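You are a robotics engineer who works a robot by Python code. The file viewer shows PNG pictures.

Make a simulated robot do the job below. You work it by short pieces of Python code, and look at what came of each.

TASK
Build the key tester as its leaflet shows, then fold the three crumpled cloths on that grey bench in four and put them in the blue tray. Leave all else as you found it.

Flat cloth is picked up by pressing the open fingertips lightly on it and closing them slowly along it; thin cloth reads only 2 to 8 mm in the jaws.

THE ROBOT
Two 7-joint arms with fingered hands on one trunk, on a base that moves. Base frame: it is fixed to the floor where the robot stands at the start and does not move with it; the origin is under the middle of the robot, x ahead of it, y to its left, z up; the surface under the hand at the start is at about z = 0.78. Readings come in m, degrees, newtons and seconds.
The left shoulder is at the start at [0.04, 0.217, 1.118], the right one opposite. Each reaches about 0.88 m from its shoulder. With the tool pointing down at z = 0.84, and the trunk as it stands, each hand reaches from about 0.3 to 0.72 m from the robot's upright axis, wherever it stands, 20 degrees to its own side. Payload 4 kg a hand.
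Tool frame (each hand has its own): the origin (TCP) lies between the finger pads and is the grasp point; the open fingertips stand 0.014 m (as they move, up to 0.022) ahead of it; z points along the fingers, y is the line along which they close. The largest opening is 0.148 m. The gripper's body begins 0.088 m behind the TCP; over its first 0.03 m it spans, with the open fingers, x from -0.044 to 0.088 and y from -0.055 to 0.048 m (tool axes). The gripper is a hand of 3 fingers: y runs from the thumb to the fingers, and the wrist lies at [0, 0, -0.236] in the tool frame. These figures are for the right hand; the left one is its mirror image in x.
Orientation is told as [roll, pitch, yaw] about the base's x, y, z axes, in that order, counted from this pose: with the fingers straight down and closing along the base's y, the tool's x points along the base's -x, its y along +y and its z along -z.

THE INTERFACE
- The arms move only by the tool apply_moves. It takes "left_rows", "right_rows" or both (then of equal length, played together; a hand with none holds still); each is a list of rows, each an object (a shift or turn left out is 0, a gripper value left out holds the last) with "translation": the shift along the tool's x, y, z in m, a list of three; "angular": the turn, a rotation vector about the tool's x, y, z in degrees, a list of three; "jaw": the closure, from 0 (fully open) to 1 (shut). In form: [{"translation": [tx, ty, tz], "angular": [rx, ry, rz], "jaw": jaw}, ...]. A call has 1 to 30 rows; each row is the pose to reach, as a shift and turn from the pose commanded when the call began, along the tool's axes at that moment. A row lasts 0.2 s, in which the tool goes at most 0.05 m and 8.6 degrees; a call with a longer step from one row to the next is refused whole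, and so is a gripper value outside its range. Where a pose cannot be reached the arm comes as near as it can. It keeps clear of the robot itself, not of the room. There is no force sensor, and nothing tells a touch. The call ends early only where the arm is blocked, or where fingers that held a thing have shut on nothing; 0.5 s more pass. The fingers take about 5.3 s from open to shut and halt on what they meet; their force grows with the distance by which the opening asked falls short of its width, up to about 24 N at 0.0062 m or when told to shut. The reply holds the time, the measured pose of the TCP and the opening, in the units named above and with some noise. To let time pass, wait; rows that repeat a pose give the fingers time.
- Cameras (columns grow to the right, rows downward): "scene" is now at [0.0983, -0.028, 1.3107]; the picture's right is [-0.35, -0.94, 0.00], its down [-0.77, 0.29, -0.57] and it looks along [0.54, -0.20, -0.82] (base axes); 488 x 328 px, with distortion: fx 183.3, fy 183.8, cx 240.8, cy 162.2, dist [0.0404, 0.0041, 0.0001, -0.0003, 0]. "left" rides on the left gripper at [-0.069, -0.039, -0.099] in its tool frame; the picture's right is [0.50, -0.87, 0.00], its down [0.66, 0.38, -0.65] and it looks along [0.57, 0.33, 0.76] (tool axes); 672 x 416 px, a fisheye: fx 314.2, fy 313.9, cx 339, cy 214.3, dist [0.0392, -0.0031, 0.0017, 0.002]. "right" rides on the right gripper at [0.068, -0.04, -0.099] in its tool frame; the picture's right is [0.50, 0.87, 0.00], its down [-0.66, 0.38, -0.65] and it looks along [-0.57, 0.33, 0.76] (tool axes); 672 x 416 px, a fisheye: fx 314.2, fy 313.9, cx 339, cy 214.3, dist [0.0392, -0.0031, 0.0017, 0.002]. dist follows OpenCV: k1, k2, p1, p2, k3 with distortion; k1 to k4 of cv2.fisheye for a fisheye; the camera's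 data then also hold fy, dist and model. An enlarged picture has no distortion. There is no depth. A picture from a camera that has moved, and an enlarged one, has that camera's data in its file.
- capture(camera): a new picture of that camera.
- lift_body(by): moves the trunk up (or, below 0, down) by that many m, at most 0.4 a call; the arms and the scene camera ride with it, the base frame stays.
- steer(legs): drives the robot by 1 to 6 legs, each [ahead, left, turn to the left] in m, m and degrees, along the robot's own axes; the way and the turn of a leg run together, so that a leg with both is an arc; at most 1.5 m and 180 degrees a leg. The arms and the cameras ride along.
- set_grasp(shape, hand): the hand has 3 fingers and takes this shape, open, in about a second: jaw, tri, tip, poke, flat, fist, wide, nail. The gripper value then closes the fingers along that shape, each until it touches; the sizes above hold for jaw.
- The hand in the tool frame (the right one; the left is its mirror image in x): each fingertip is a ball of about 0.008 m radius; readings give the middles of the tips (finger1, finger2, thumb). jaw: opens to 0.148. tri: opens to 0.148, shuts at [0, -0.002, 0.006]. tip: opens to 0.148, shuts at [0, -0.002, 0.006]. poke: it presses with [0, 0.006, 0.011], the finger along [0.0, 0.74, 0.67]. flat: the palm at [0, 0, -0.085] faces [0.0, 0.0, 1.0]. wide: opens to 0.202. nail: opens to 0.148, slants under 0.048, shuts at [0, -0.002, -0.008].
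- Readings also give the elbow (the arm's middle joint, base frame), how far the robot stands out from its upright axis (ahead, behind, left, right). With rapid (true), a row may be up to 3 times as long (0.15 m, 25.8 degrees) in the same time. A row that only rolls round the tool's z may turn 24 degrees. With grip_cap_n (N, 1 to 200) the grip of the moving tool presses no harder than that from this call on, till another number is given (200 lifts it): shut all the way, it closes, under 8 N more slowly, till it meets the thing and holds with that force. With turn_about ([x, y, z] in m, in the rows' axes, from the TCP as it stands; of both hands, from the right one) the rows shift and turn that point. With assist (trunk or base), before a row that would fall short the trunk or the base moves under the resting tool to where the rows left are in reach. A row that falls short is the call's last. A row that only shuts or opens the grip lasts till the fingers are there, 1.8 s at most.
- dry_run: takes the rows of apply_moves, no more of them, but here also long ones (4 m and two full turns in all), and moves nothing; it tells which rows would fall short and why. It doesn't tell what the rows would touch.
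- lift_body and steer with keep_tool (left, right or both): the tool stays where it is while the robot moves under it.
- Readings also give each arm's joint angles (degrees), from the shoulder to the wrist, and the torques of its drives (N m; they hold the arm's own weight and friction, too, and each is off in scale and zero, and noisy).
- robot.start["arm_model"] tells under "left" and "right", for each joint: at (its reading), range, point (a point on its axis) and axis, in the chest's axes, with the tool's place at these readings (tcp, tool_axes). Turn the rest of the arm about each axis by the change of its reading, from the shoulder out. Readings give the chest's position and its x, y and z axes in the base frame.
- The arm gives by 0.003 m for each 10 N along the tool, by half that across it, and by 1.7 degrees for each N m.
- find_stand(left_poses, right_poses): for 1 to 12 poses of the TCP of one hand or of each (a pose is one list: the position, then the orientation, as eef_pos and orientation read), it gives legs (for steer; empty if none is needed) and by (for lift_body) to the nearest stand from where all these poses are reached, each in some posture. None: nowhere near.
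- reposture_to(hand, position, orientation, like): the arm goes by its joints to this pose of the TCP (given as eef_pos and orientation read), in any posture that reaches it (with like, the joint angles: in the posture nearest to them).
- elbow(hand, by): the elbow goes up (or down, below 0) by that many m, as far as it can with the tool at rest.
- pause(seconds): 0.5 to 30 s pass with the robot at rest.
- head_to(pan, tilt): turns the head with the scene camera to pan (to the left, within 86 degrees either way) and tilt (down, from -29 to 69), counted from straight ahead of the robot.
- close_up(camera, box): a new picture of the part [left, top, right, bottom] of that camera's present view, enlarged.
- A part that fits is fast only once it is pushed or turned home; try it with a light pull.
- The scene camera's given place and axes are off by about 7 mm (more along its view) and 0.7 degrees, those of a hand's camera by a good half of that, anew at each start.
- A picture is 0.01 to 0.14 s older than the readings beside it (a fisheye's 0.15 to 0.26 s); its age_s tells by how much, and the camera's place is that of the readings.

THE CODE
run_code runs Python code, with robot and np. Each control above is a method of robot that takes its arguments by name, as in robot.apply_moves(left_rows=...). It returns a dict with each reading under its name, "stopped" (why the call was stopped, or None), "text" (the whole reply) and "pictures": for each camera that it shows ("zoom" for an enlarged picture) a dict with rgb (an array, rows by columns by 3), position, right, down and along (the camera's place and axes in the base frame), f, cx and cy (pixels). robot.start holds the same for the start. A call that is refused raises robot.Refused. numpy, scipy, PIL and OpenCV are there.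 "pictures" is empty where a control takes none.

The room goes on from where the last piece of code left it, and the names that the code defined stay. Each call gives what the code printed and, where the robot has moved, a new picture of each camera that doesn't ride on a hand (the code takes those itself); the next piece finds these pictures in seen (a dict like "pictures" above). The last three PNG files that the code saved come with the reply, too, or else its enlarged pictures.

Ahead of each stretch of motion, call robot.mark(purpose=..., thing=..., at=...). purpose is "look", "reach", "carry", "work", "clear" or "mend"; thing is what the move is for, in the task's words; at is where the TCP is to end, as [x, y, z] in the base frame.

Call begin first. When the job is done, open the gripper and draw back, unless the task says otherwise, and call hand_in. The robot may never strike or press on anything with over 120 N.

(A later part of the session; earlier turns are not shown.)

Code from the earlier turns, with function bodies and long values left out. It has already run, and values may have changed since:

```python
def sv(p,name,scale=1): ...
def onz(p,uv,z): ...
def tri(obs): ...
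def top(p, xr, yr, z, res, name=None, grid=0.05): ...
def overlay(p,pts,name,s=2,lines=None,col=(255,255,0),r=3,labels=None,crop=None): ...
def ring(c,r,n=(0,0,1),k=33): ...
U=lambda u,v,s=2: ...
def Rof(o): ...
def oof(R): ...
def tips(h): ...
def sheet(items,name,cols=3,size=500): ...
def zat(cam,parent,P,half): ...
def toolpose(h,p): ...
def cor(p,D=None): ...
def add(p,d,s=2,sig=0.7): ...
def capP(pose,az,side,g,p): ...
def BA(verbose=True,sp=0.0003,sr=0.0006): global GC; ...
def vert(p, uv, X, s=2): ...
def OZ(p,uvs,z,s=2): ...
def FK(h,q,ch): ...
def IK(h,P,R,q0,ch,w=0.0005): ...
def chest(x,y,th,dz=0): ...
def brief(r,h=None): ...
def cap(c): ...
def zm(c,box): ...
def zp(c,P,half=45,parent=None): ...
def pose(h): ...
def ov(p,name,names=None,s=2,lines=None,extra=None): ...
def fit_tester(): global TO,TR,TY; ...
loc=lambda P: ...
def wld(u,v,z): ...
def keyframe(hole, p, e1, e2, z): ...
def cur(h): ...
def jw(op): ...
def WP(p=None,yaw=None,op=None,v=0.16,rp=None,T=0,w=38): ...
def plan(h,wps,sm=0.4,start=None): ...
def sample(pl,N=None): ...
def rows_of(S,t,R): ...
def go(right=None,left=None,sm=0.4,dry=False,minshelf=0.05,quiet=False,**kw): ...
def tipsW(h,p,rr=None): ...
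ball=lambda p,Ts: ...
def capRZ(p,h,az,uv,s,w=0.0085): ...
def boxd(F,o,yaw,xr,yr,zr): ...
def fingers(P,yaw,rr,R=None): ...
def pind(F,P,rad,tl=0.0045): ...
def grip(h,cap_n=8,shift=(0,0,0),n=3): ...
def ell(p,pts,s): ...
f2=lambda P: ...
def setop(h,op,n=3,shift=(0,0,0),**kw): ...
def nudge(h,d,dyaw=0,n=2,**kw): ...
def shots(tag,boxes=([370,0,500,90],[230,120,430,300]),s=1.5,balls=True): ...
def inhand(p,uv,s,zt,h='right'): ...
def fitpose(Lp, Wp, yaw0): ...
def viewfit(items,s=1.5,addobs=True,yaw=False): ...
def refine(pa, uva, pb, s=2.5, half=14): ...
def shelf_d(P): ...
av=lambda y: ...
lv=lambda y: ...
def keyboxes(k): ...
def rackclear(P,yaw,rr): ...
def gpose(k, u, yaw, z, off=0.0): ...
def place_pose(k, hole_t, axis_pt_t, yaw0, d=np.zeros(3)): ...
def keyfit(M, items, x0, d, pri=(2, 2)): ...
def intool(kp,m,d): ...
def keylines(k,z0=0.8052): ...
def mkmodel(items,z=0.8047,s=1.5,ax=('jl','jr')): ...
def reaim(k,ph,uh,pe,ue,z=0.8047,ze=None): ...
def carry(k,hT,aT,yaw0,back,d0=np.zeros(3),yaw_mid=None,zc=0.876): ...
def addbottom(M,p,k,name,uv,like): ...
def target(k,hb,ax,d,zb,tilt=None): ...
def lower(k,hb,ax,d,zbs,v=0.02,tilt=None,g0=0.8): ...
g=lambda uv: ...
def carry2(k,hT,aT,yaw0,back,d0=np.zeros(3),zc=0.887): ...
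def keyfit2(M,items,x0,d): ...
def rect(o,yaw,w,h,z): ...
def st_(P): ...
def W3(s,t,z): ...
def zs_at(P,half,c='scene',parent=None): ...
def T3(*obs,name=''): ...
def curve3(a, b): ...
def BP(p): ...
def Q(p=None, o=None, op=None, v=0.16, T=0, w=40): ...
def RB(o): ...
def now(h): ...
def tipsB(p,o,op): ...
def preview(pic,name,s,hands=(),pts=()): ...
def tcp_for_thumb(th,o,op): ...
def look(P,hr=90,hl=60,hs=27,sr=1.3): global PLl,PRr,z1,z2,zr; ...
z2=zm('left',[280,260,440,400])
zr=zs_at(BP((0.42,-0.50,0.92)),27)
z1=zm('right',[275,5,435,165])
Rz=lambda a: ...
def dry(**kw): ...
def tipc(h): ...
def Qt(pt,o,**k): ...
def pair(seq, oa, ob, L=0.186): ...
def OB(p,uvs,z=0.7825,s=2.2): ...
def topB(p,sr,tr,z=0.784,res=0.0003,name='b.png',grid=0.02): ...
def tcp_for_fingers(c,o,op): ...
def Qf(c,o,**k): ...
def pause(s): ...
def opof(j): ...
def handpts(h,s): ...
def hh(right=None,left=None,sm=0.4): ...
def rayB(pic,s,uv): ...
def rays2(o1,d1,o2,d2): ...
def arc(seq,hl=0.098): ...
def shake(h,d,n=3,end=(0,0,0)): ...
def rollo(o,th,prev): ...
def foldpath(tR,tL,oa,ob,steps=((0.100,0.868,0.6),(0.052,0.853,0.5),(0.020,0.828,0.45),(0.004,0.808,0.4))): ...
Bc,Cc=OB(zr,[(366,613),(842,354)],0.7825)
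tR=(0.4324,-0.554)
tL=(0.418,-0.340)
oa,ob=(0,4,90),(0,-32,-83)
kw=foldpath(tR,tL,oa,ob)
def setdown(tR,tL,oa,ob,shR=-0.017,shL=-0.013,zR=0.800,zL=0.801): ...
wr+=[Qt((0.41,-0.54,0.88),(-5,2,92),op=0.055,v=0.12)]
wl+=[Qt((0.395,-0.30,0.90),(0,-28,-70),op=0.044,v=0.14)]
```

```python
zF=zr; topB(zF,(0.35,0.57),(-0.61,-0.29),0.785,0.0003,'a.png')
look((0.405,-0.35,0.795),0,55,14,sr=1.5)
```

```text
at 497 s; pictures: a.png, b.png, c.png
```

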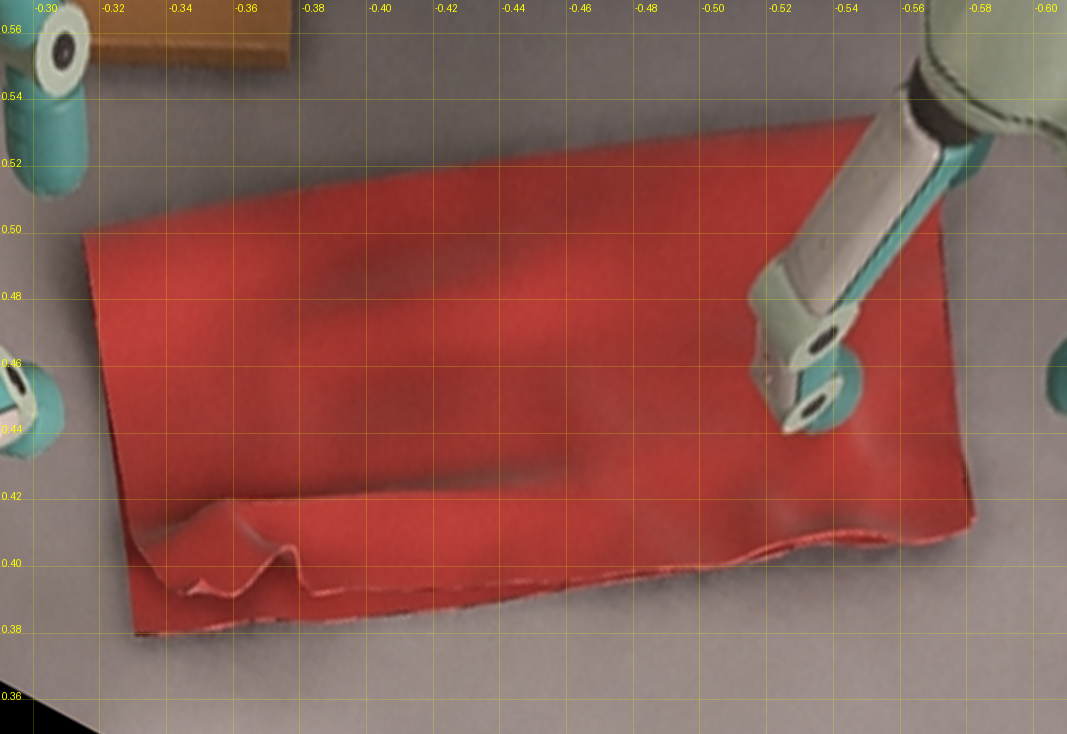

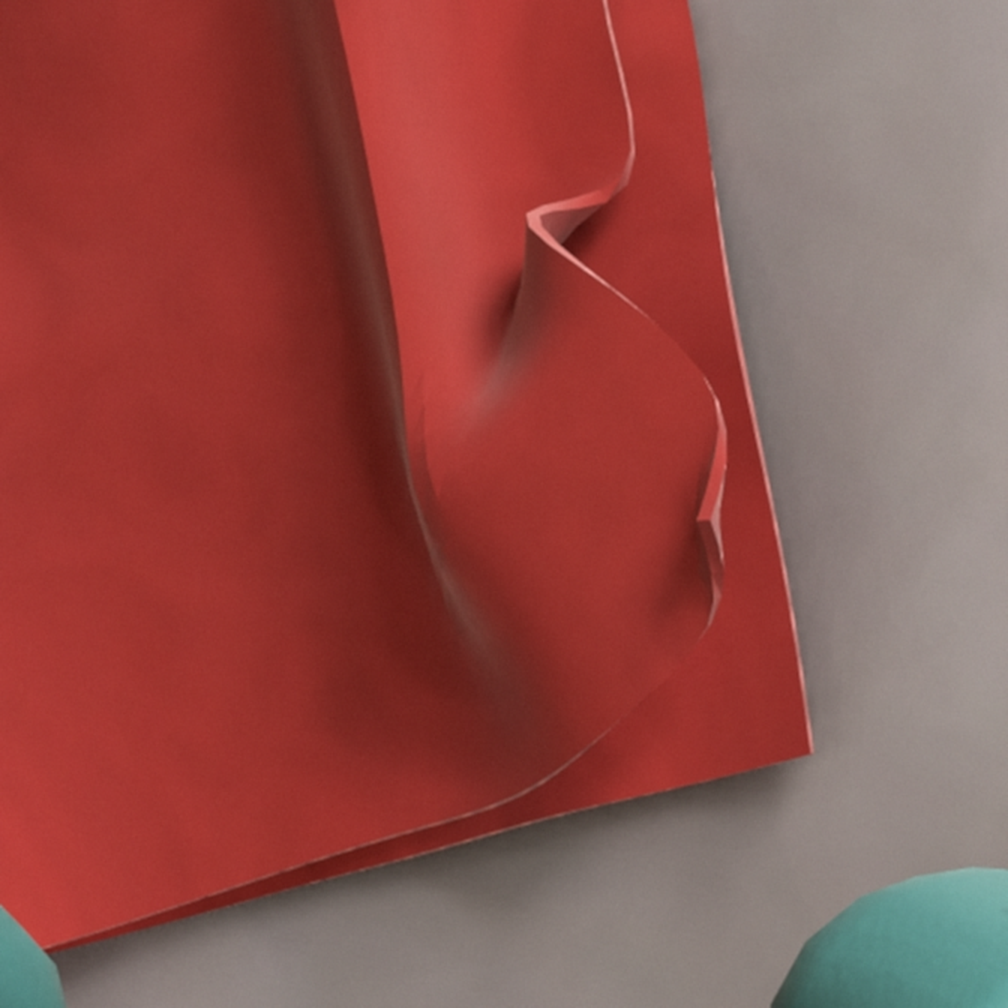

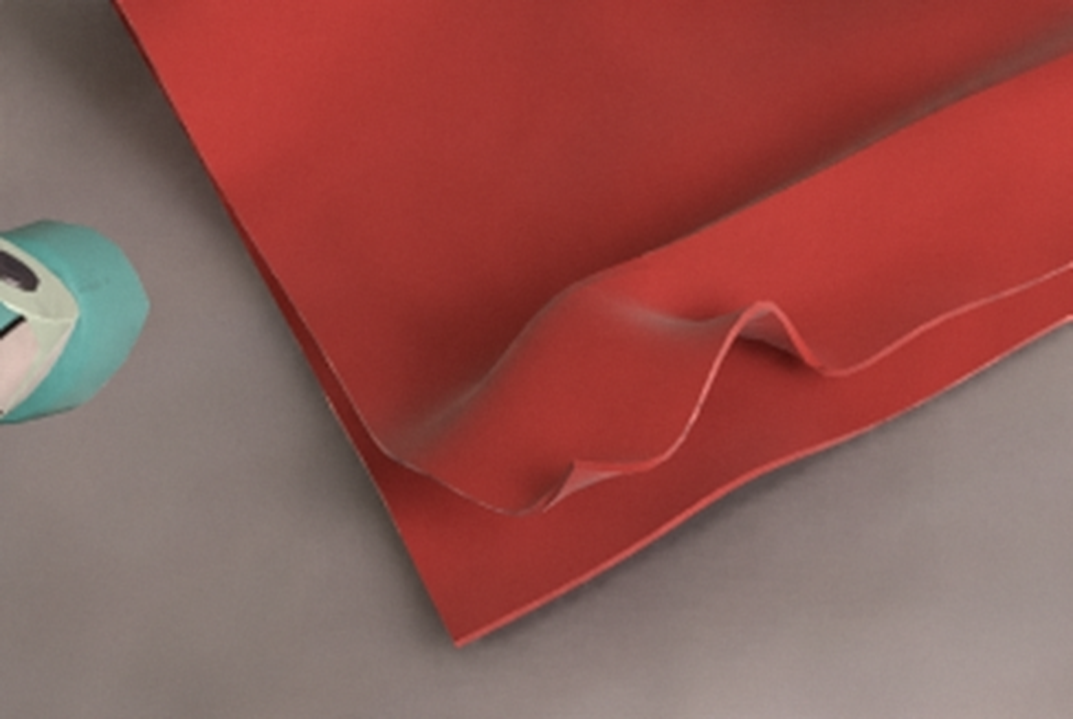

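```python
T3((z2,1.5,(700,520)),(zr,2.2,(575,462)),name='A tip')
T3((z2,1.5,(812,752)),(zr,2.2,(457,646)),name='B')
T3((z2,1.5,(530,215)),(zr,2.2,(765,302)),name='ripple')
T3((z2,1.5,(420,470)),(zr,2.2,(585,283)),name='ridge')
T3((z2,1.5,(632,165)),(zr,2.2,(835,373)),name='edge')
```

```text
A tip [ 0.3862 -0.3496  0.7999] err mm [0.8 0.8]
B [ 0.3791 -0.3295  0.7845] err mm [0.8 0.8]
ripple [ 0.3991 -0.3768  0.795 ] err mm [0.7 0.7]
ridge [ 0.4109 -0.3578  0.7969] err mm [0.9 0.9]
edge [ 0.391  -0.3813  0.7862] err mm [0.8 0.8]
at 497 s; pictures: none, as the robot has not moved
```

```python
oC=(-26,0,97.5); cc=np.array([0.4555,-0.4455])
def Qc(c,z,o,op,**k): return Q(tcp_for_fingers(np.r_[c,z],o,max(op,0.004)),o,op=op,**k)
wr=[Qc(cc+[0,-0.01],0.83,oC,0.068,v=0.13),Qc(cc,0.80,oC,0.068,v=0.08),Qc(cc,0.7875,oC,0.068,v=0.03)]
wl=[Qt((0.42,-0.275,0.95),(0,0,10),w=42),Qt((0.44,-0.27,0.935),(0,45,95),w=42)]
print(dry(right=wr,left=wl),hh(wr,wl).min())
wr2=[Qc(cc,0.7845,oC,0.034,T=1.4),Qc(cc,0.7812,oC,0.0,T=1.4),Q(T=0.4)]
robot.mark(purpose='work',thing='red cloth, second fold by its centre line',at=BP(np.r_[cc,0.79]).tolist())
go(right=wr+wr2[:1],left=wl,grip_cap_n=14); pause(0.5)
print(np.array([now('right')[0]+RB(now('right')[1])@np.array(x) for x in LR['right_fingertips']]))
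look((0.456,-0.446,0.79),'full',0,36)
```

```text
every row is in reach 56
left rows 24 shelf 0.2
right rows 24 shelf 0.298
t=502.6 stopped=None
 left [0.4805, -0.1848, 0.9375] [-0.6, 44.8, 105.0] open 0.0426 q [79.3, 47.8, -77.1, 113.7, -95.4, 65.0, 47.3]
 right [0.5362, -0.3516, 0.7966] [-26.0, 0.3, 108.1] open 0.0256 q [87.8, 32.2, -109.1, 121.8, -155.6, 87.2, 66.7]
left joints allow a turn about the tool's z of: [210.0, -130.0]
right joints allow a turn about the tool's z of: [120.0, -280.0]
left err mm [ 1.6 -0.8  1.1] deg [-0.73 -0.16 -0.51] tips [[-0.0261, 0.0151, 0.0063], [0.0261, 0.0152, 0.0062], [-0.0007, -0.0297, 0.0061]]
right err mm [-0.   0.7  1.6] deg [-0.16  0.24  0.13] tips [[0.0147, 0.0071, 0.0045], [-0.0145, 0.007, 0.0037], [0.0002, -0.0208, 0.0053]]
[[ 0.4618 -0.4587  0.7897]
 [ 0.4577 -0.4298  0.7903]
 [ 0.4851 -0.4409  0.8012]]
at 503 s; pictures: scene, a.png, c.png
```

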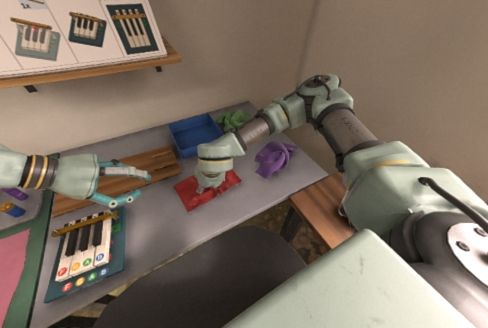

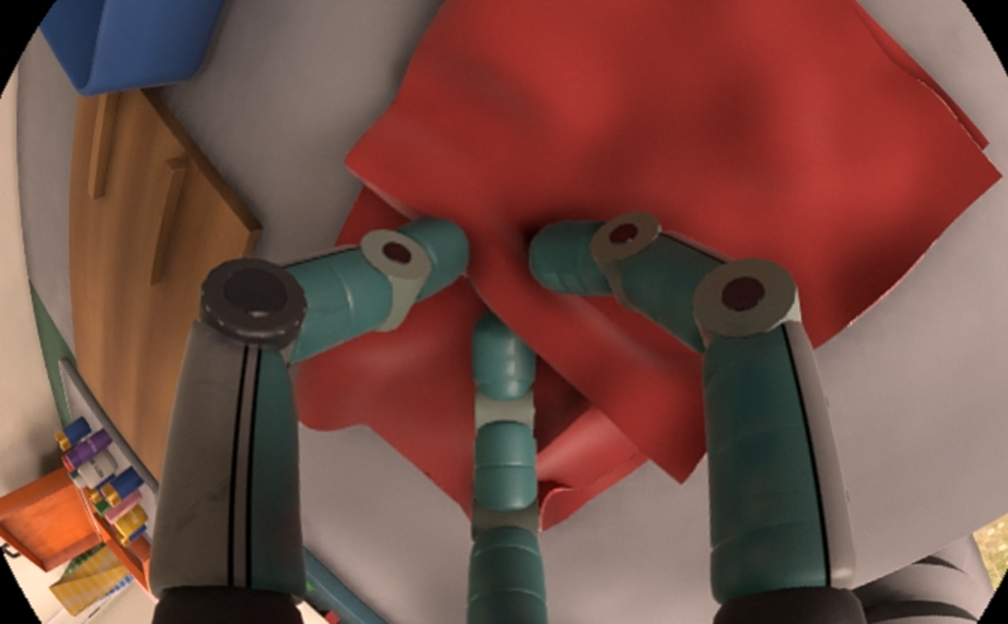

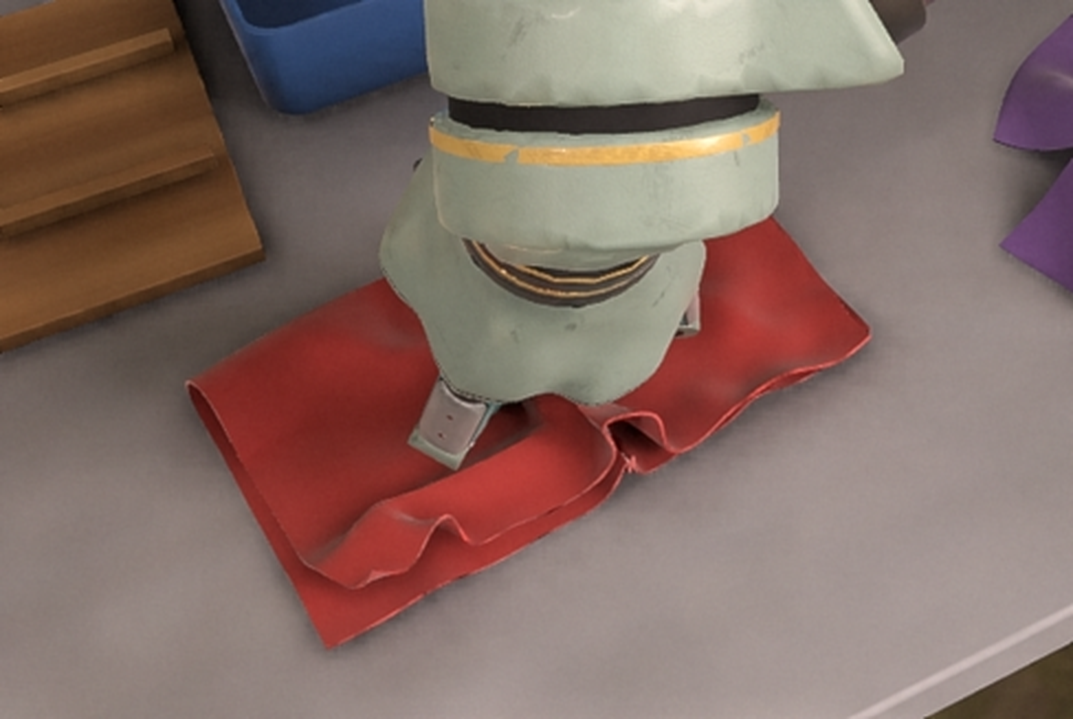

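```python
print('B',OB(zr,[(330,648)],0.7835),'right',OB(zr,[(870,338)],0.785),'far left',OB(zr,[(187,383)],0.789))
print('right cam: K, C',OB(z1,[(1001,176)],0.786,1.5),OB(z1,[(989,146)],0.783,1.5))
topB(zr,(0.35,0.57),(-0.61,-0.29),0.785,0.0003,'a.png')
look((0.405,-0.45,0.79),0,0,11)
zl=zs_at(BP((0.45,-0.43,0.79)),70,'left'); sv(zl,'b.png',1.5)
```

```text
B [[ 0.3878 -0.3499  0.7835]] right [[ 0.4126 -0.5562  0.785 ]] far left [[ 0.5048 -0.3366  0.789 ]]
right cam: K, C [[ 0.4061 -0.557   0.786 ]] [[ 0.4125 -0.5595  0.783 ]]
at 503 s; pictures: a.png, c.png, b.png
```

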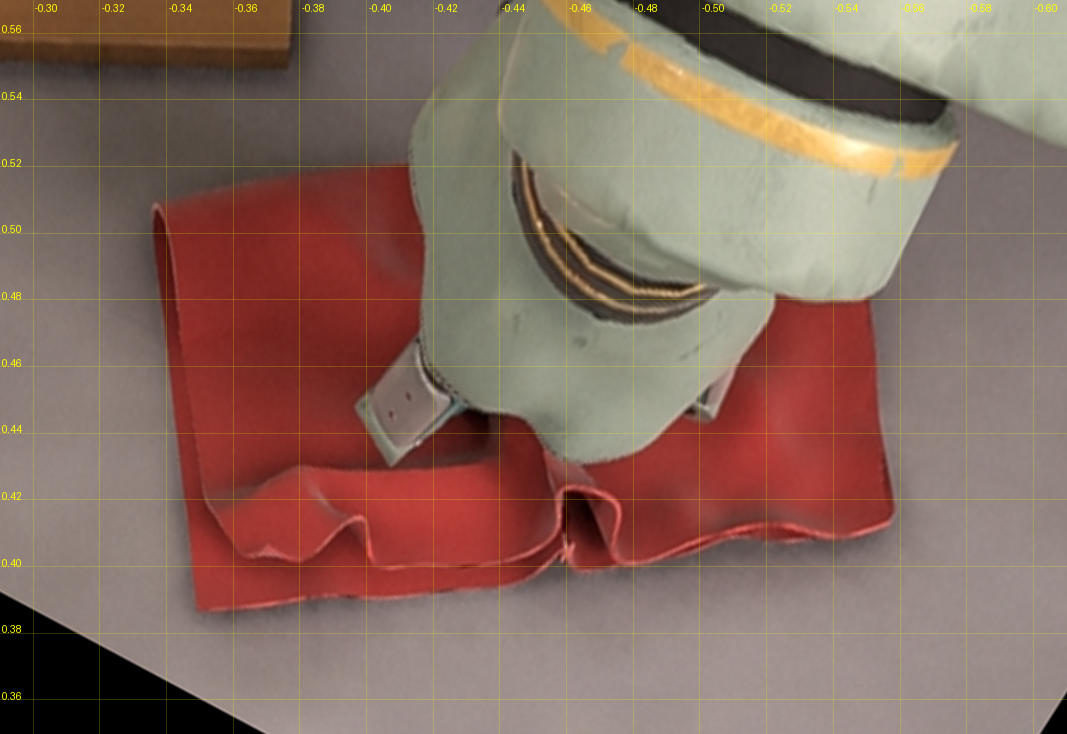

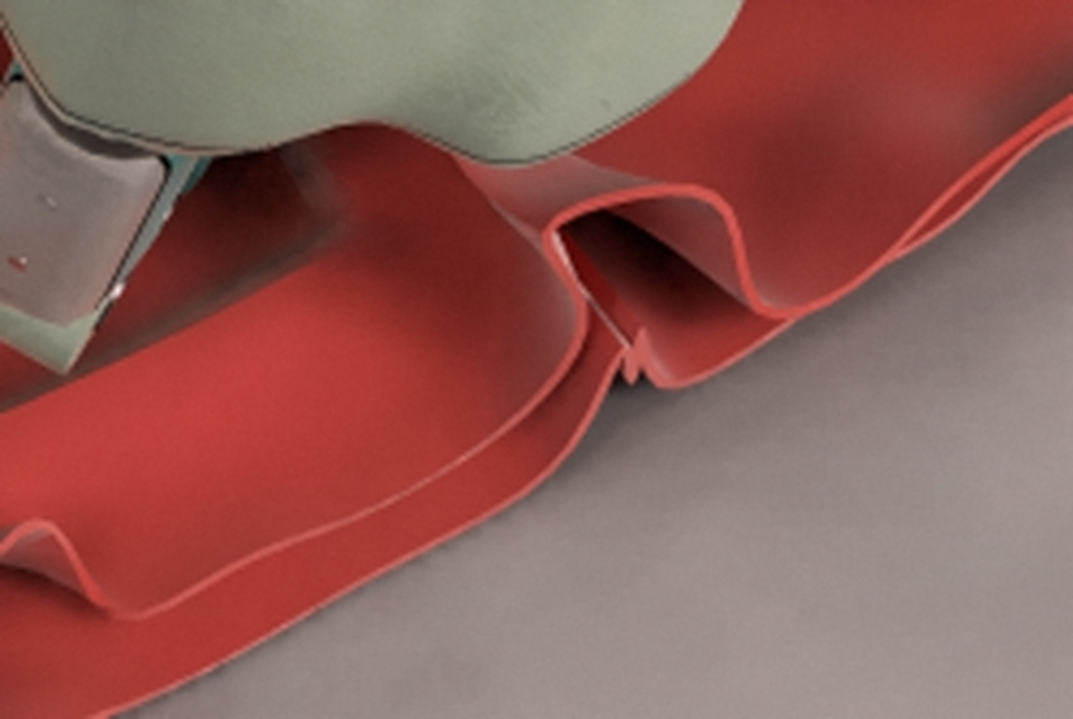

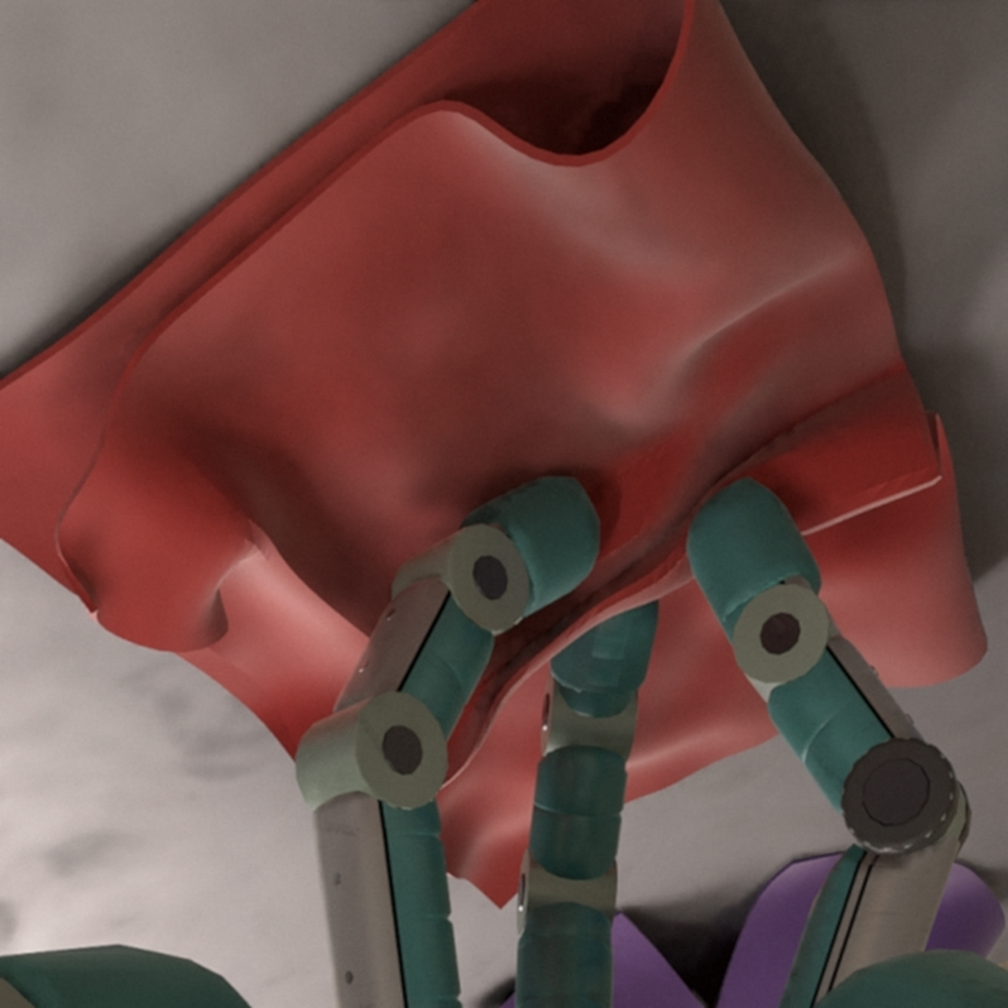

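```python
oC2=(-33,0,97.5); c2=np.array([0.4585,-0.445])
w=[Qc(c2,0.7835,oC2,0.012,T=0.9),Qc(c2,0.7825,oC2,0.0,T=0.6),Q(T=0.5)]
print(dry(right=w))
go(right=w,grip_cap_n=16)
print(np.array([now('right')[0]+RB(now('right')[1])@np.array(x) for x in LR['right_fingertips']]))
go(right=[Qf(np.r_[c2,0.83],(-28,0,97.5),v=0.05)]); pause(0.6)
look((0.456,-0.446,0.80),'full',70,30,sr=1.5)
```

```text
every row is in reach
right rows 12 shelf 0.338
t=506.0 stopped=None
 right [0.5324, -0.3527, 0.7924] [-33.3, -0.2, 108.0] open 0.0184 q [103.5, 21.7, -136.7, 126.4, -164.6, 71.7, 101.0]
right joints allow a turn about the tool's z of: [80.0, -280.0]
right err mm [0.8 0.8 2.5] deg [-0.41 -0.19 -0.01] tips [[0.0085, 0.0016, 0.0024], [-0.0096, 0.0022, 0.001], [0.0004, -0.0118, 0.0028]]
[[ 0.4615 -0.4526  0.7896]
 [ 0.4579 -0.4348  0.7905]
 [ 0.4717 -0.4431  0.7967]]
right rows 7 shelf 0.338
t=508.7 stopped=None
 right [0.5327, -0.3558, 0.8329] [-27.5, 0.1, 108.0] open 0.0161 q [107.2, 26.4, -128.3, 125.9, -147.0, 70.8, 86.2]
right joints allow a turn about the tool's z of: [120.0, -280.0]
right err mm [ 0.3 -2.4 -4.5] deg [ 0.42  0.12 -0.  ] tips [[0.009, 0.0021, 0.0015], [-0.0081, 0.003, 0.0021], [0.0001, -0.0097, 0.0026]]
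at 509 s; pictures: scene, a.png, b.png, c.png
```

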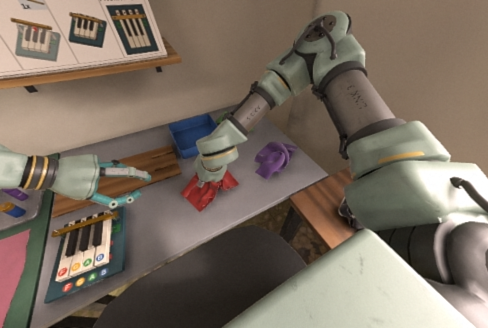

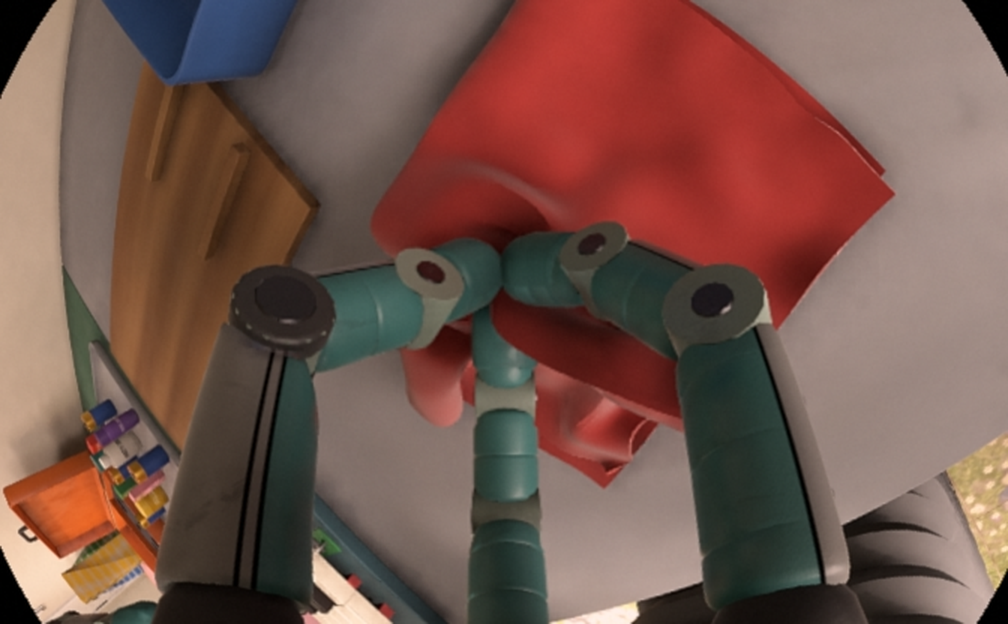

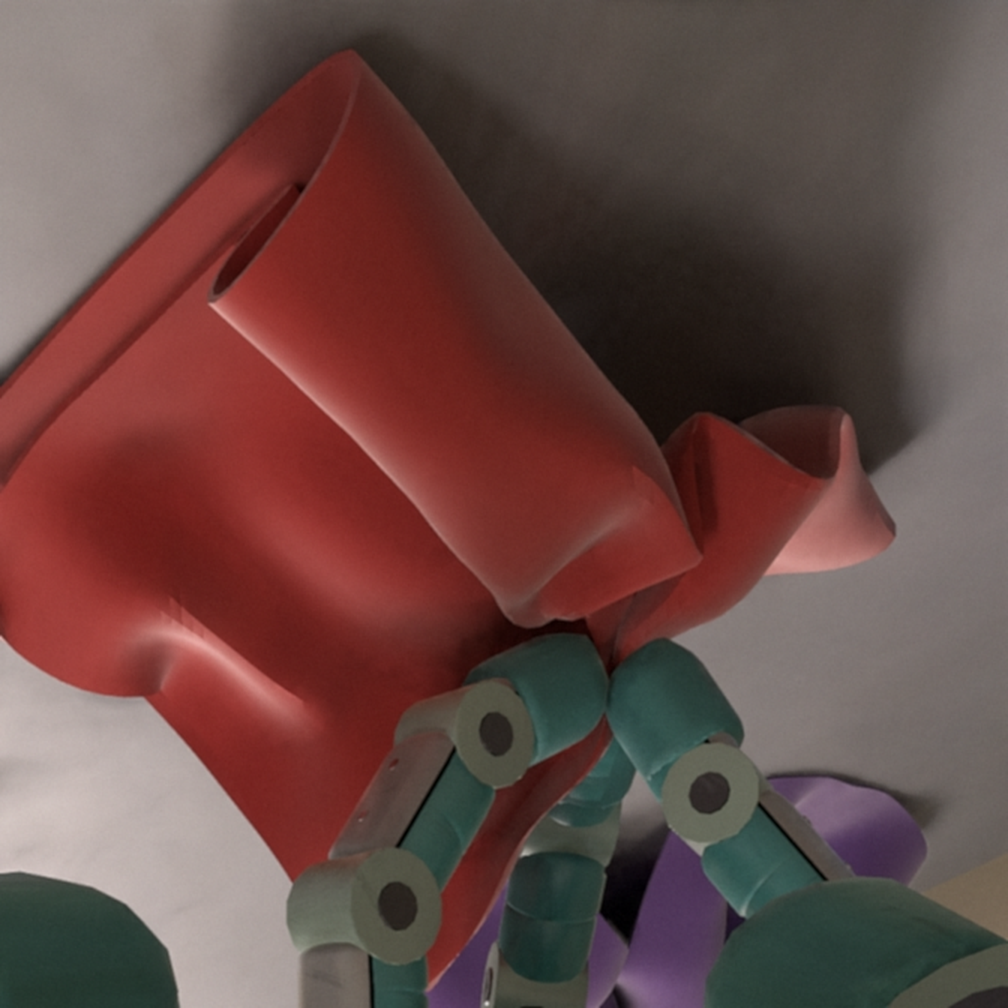

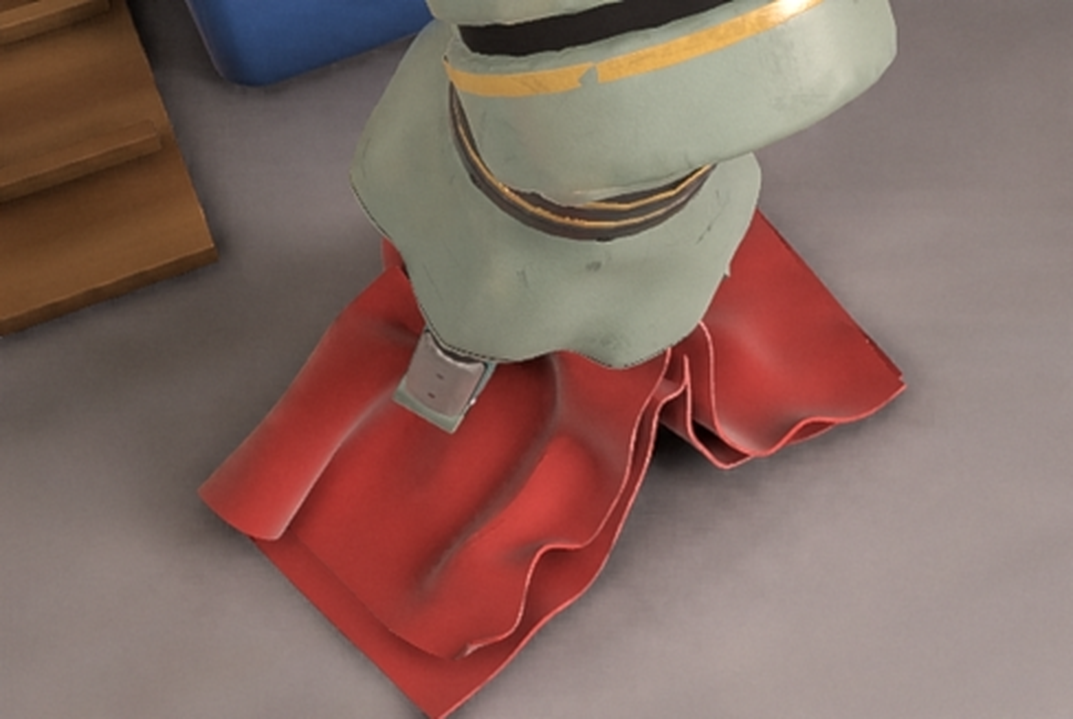

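```python
go(right=[Qf(np.r_[c2+[0.005,-0.005],0.94],(-20,0,92),v=0.08)]); pause(1.2)
look((0.46,-0.45,0.88),'full',90,40,sr=1.5)
```

```text
right rows 10 shelf 0.298
t=511.7 stopped=None
 right [0.5394, -0.357, 0.947] [-19.8, 0.2, 102.5] open 0.0161 q [121.6, 27.5, -120.9, 119.0, -113.7, 73.4, 67.2]
right joints allow a turn about the tool's z of: [140.0, -240.0]
right err mm [ 0.2  0.4 -0. ] deg [0.09 0.21 0.01] tips [[0.009, 0.0021, 0.0015], [-0.0086, 0.0036, 0.002], [0.0001, -0.0097, 0.0026]]
at 513 s; pictures: scene, a.png, b.png, c.png
```

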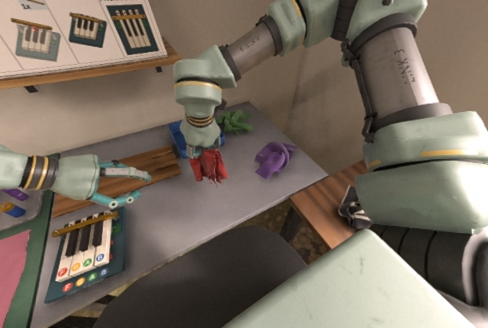

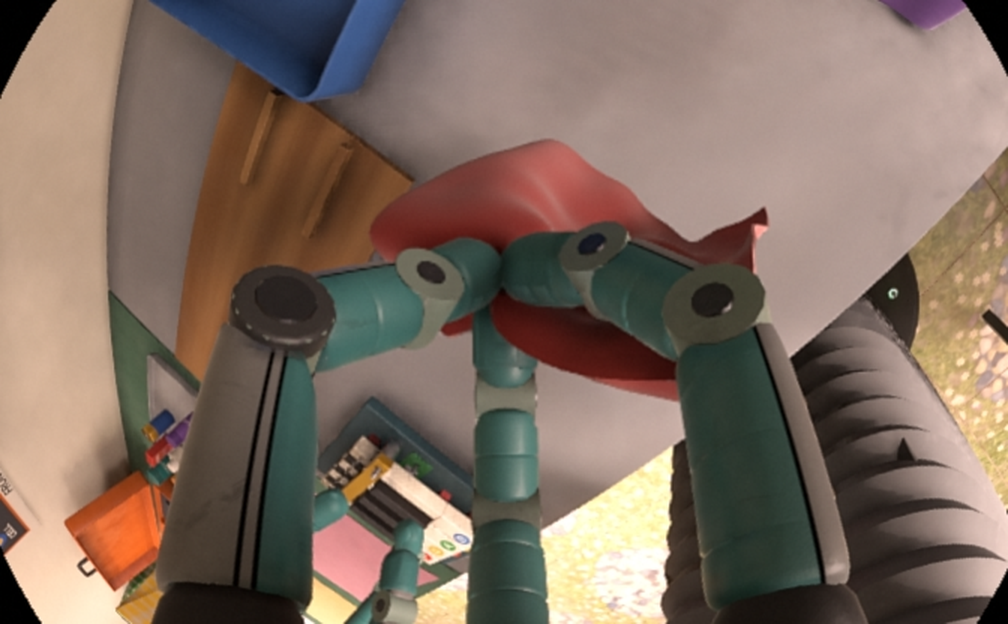

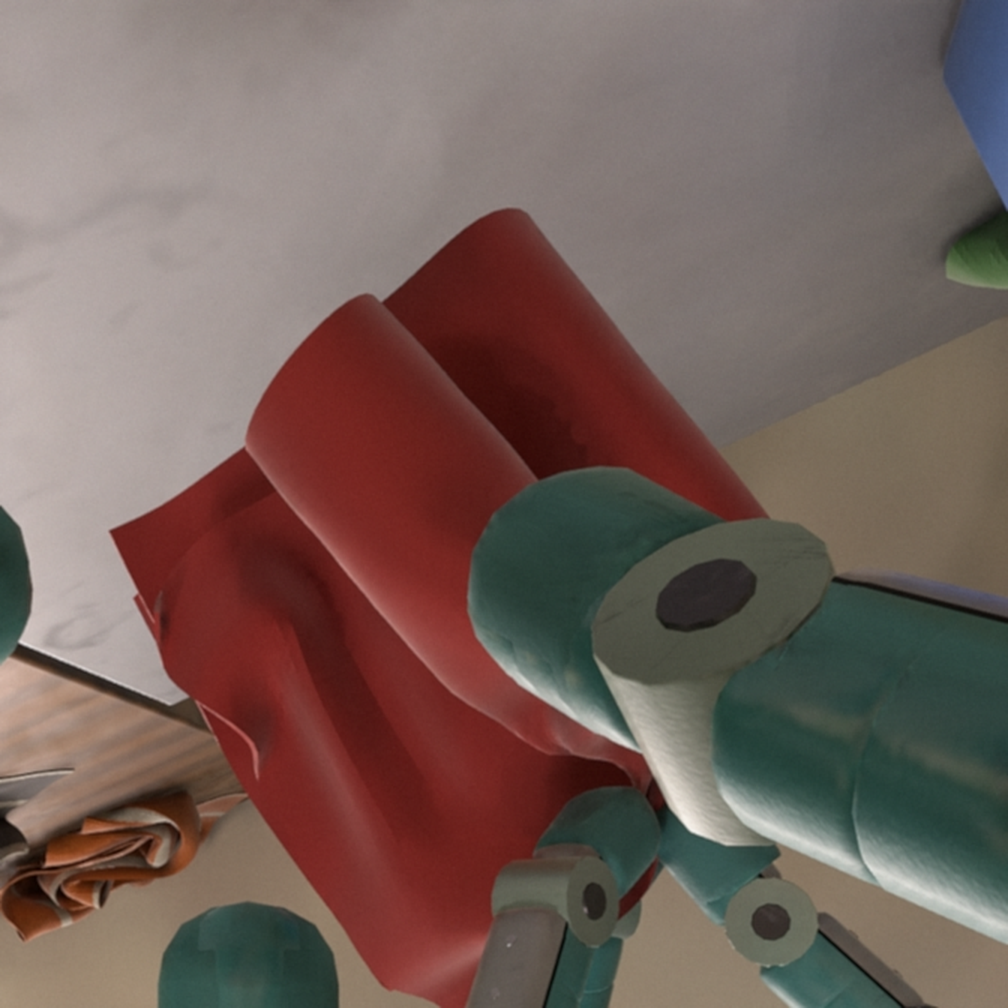

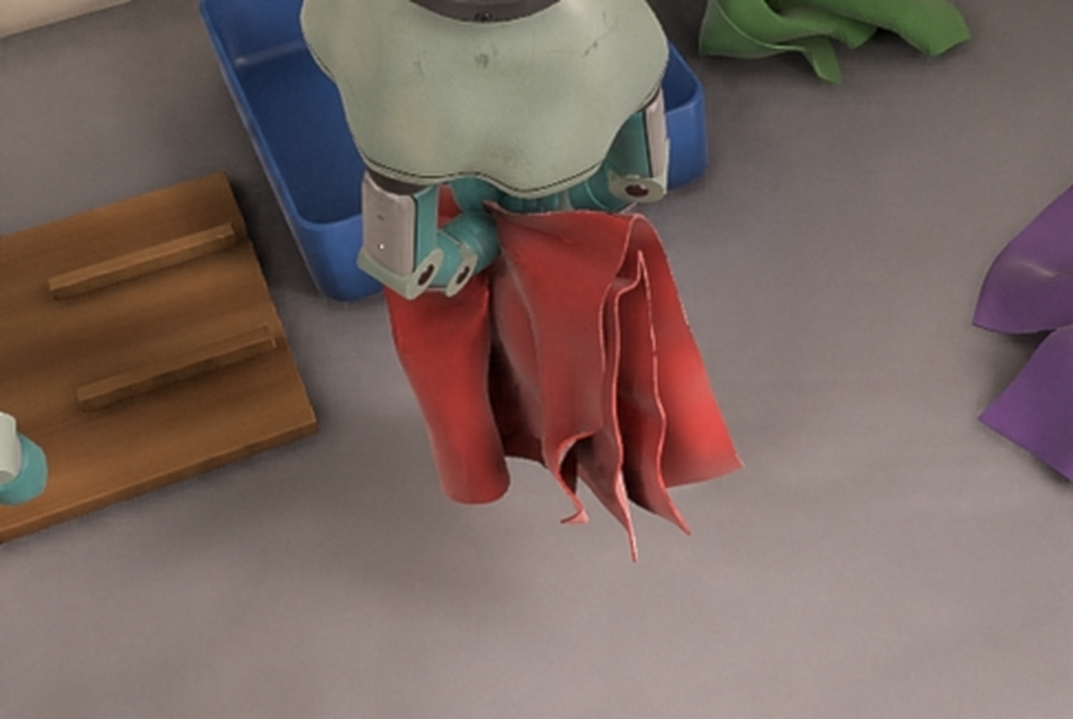

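```python
T3((z2,1.5,(110,531)),(zr,2.2,(635,560)),name='B')
T3((z2,1.5,(135,597)),(zr,2.2,(689,533)),name='C')
T3((z1,1.5,(766,210)),(zr,2.2,(743,467)),name='K')
T3((z2,1.5,(160,595)),(zr,2.2,(562,522)),name='A')
T3((z2,1.5,(247,442)),(zr,2.2,(490,500)),name='roll')
T3((z2,1.5,(385,985)),(zr,2.2,(635,215)),name='spine near')
for uv in [(515,208),(368,295)]:
    o_,d_=rayB(z2,1.5,uv); print(uv,[np.round(o_+d_*(z-o_[2])/d_[2],3).tolist() for z in(0.825,0.835,0.845)])
for uv in [(372,232),(548,142)]:
    o_,d_=rayB(z1,1.5,uv); print(uv,[np.round(o_+d_*(z-o_[2])/d_[2],3).tolist() for z in(0.825,0.86,0.9,0.93)])
sv(cap('left'),'b.png',1.5)
```

```text
B [ 0.3924 -0.4558  0.841 ] err mm [0.4 0.4]
C [ 0.3876 -0.4748  0.8505] err mm [0.4 0.4]
K [ 0.4021 -0.5023  0.8533] err mm [0.1 0.1]
A [ 0.4018 -0.4358  0.8652] err mm [0.5 0.5]
roll [ 0.432  -0.4191  0.8517] err mm [0.2 0.2]
spine near [ 0.4143 -0.48    0.9611] err mm [11. 11.]
(515, 208) [[0.494, -0.443, 0.825], [0.492, -0.42, 0.835], [0.49, -0.398, 0.845]]
(368, 295) [[0.462, -0.447, 0.825], [0.463, -0.424, 0.835], [0.463, -0.402, 0.845]]
(372, 232) [[0.549, -0.354, 0.825], [0.537, -0.379, 0.86], [0.523, -0.407, 0.9], [0.513, -0.429, 0.93]]
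(548, 142) [[0.493, -0.458, 0.825], [0.489, -0.467, 0.86], [0.486, -0.477, 0.9], [0.483, -0.484, 0.93]]
at 513 s; pictures: b.png
```

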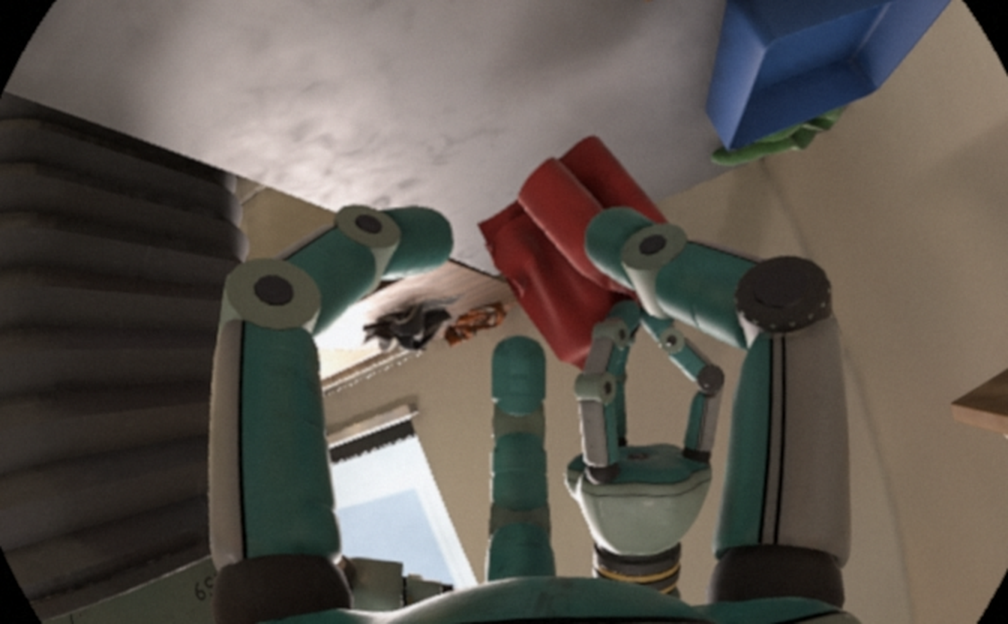

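```python
TW=[((0.616,0.807),(-0.589,-0.586)),((0.616,0.807),(-0.401,-0.398)),((0.616,0.619),(-0.589,-0.398)),((0.804,0.807),(-0.589,-0.398))]
def trayd(h,wps,sm=0.4):
    S=sample(plan(h,wps,sm)); out=[]
    for s in S:
        P,r=handpts(h,s); P=st_(P); d=9
        for sr_,tr_ in TW:
            lo=np.array([sr_[0],tr_[0],0.781]); hi=np.array([sr_[1],tr_[1],0.8285]); d=min(d,(np.linalg.norm(np.maximum(0,np.maximum(lo-P,P-hi)),axis=1)-r).min())
        out.append(d)
    return np.round(np.array(out)*1e3).astype(int)
oT=(-30,0,83); oT2=(-28,-8,83); sT=0.709
wT=[Qf((0.62,-0.375,0.96),oT,v=0.16),Qf((sT,-0.362,0.945),oT,v=0.12),Qf((sT,-0.375,0.918),oT,T=0.5),Qf((sT,-0.41,0.90),oT,T=0.5),Qf((sT,-0.455,0.873),oT,T=0.7),Qf((sT,-0.50,0.846),oT2,T=0.7),Qf((sT,-0.530,0.823),oT2,T=0.6)]
print(dry(right=wT),hh(wT,None).min()); print(trayd('right',wT+[Q(op=0.036,T=1.3)]))
```

```text
every row is in reach 92
[166 153 139 129 122 120 120 117 114 109 101  90  79  71  64  57  52  50  49  52  58  57  47  34  23  17  15  14  13  11  10   9   8]
at 513 s; pictures: scene
```

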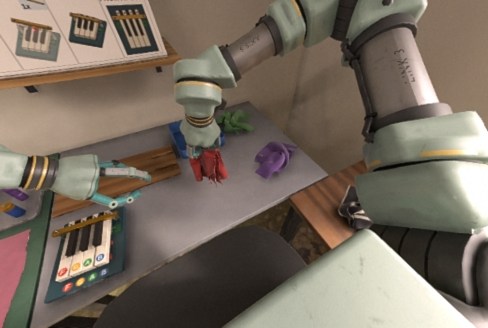

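```python
robot.mark(purpose='carry',thing='folded red cloth into the blue tray',at=BP((sT,-0.53,0.823)).tolist())
go(right=wT[:6]); pause(0.5)
look((0.71,-0.46,0.81),'full',75,30,sr=1.5)
```

```text
right rows 24 shelf 0.091
t=518.1 stopped=None
 right [0.7896, -0.3632, 0.8534] [-28.0, -7.8, 93.2] open 0.0159 q [96.2, 20.7, -116.4, 62.3, -107.4, 55.6, 42.4]
right joints allow a turn about the tool's z of: [160.0, -210.0]
right err mm [0.5 0.3 0.1] deg [-0.14  0.13 -0.23] tips [[0.009, 0.0021, 0.0015], [-0.0086, 0.0036, 0.002], [0.0001, -0.0097, 0.0026]]
at 519 s; pictures: scene, a.png, b.png, c.png
```

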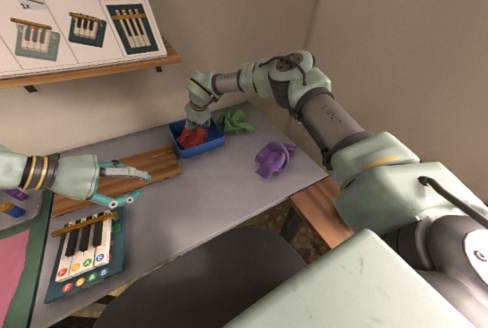

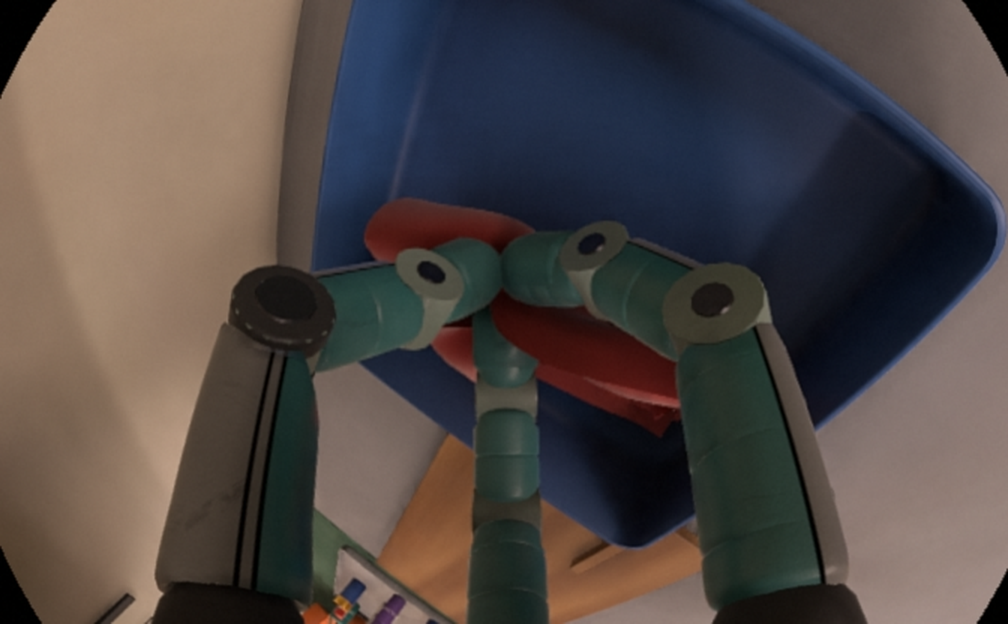

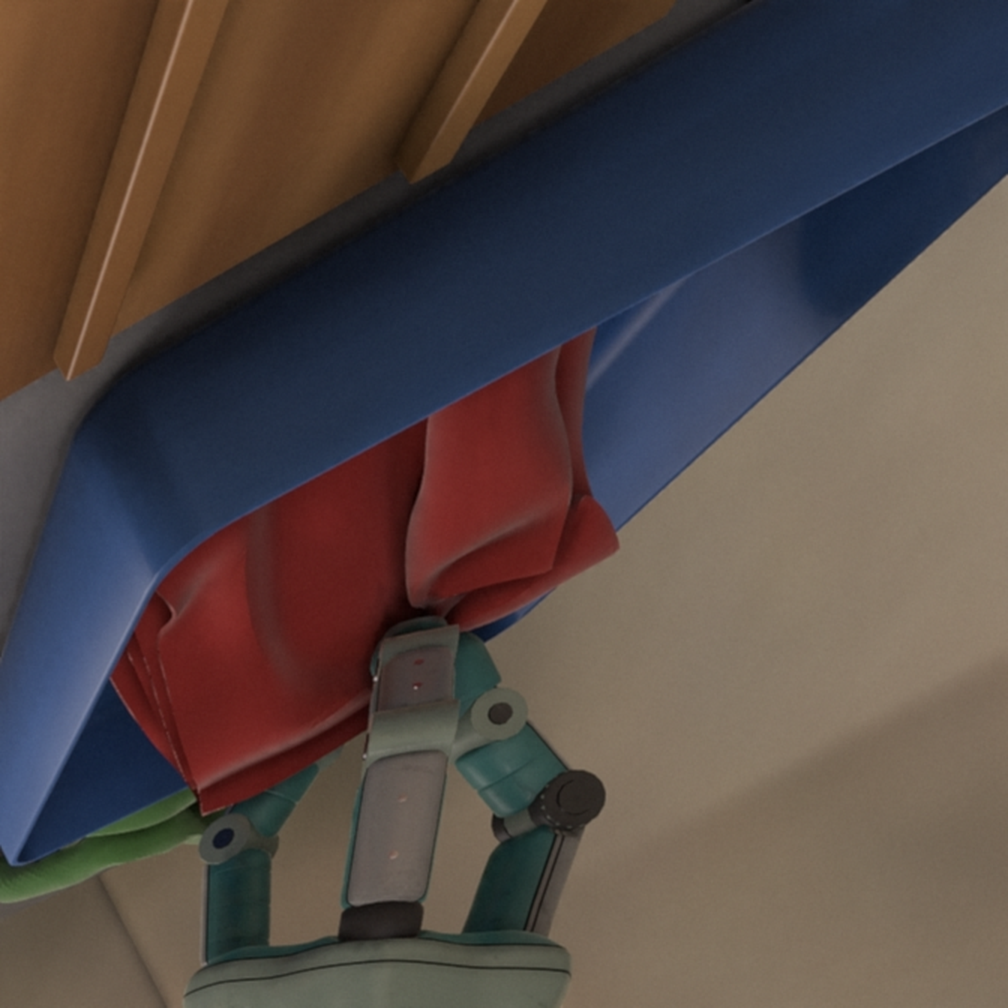

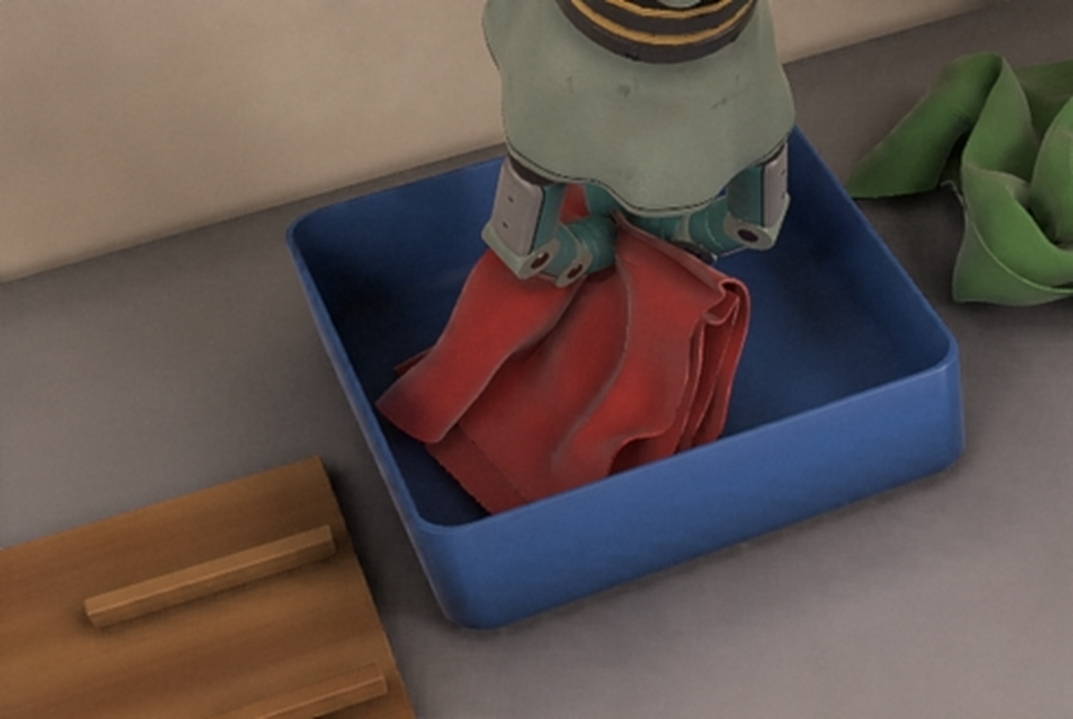

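```python
oT2=(-26,-4,85)
w=[Qf((sT,-0.526,0.815),oT2,T=0.6),Q(tcp_for_fingers((sT,-0.533,0.821),oT2,0.036),oT2,op=0.036,T=1.3),Q(tcp_for_fingers((sT-0.004,-0.540,0.85),oT2,0.036),oT2,T=0.5),Q(tcp_for_fingers((0.685,-0.55,0.905),oT2,0.036),oT2,T=0.6)]
print(dry(right=w),trayd('right',w))
go(right=w); pause(0.7)
look((0.71,-0.485,0.795),'full',0,28,sr=1.5)
```

```text
every row is in reach [51 42 29 21 17 15 14 12 10  8  7 12 21 33 49 61 66]
right rows 17 shelf 0.09
t=522.8 stopped=None
 right [0.7821, -0.4165, 0.9153] [-25.8, -4.2, 95.6] open 0.0344 q [103.8, 26.7, -117.0, 66.8, -103.8, 64.1, 30.3]
right joints allow a turn about the tool's z of: [150.0, -200.0]
right err mm [ 0.1 -0.7 -0.5] deg [ 0.1  -0.24  0.16] tips [[0.0218, 0.0131, 0.0061], [-0.0231, 0.013, 0.0061], [-0.0003, -0.0265, 0.0064]]
at 523 s; pictures: scene, a.png, c.png
```

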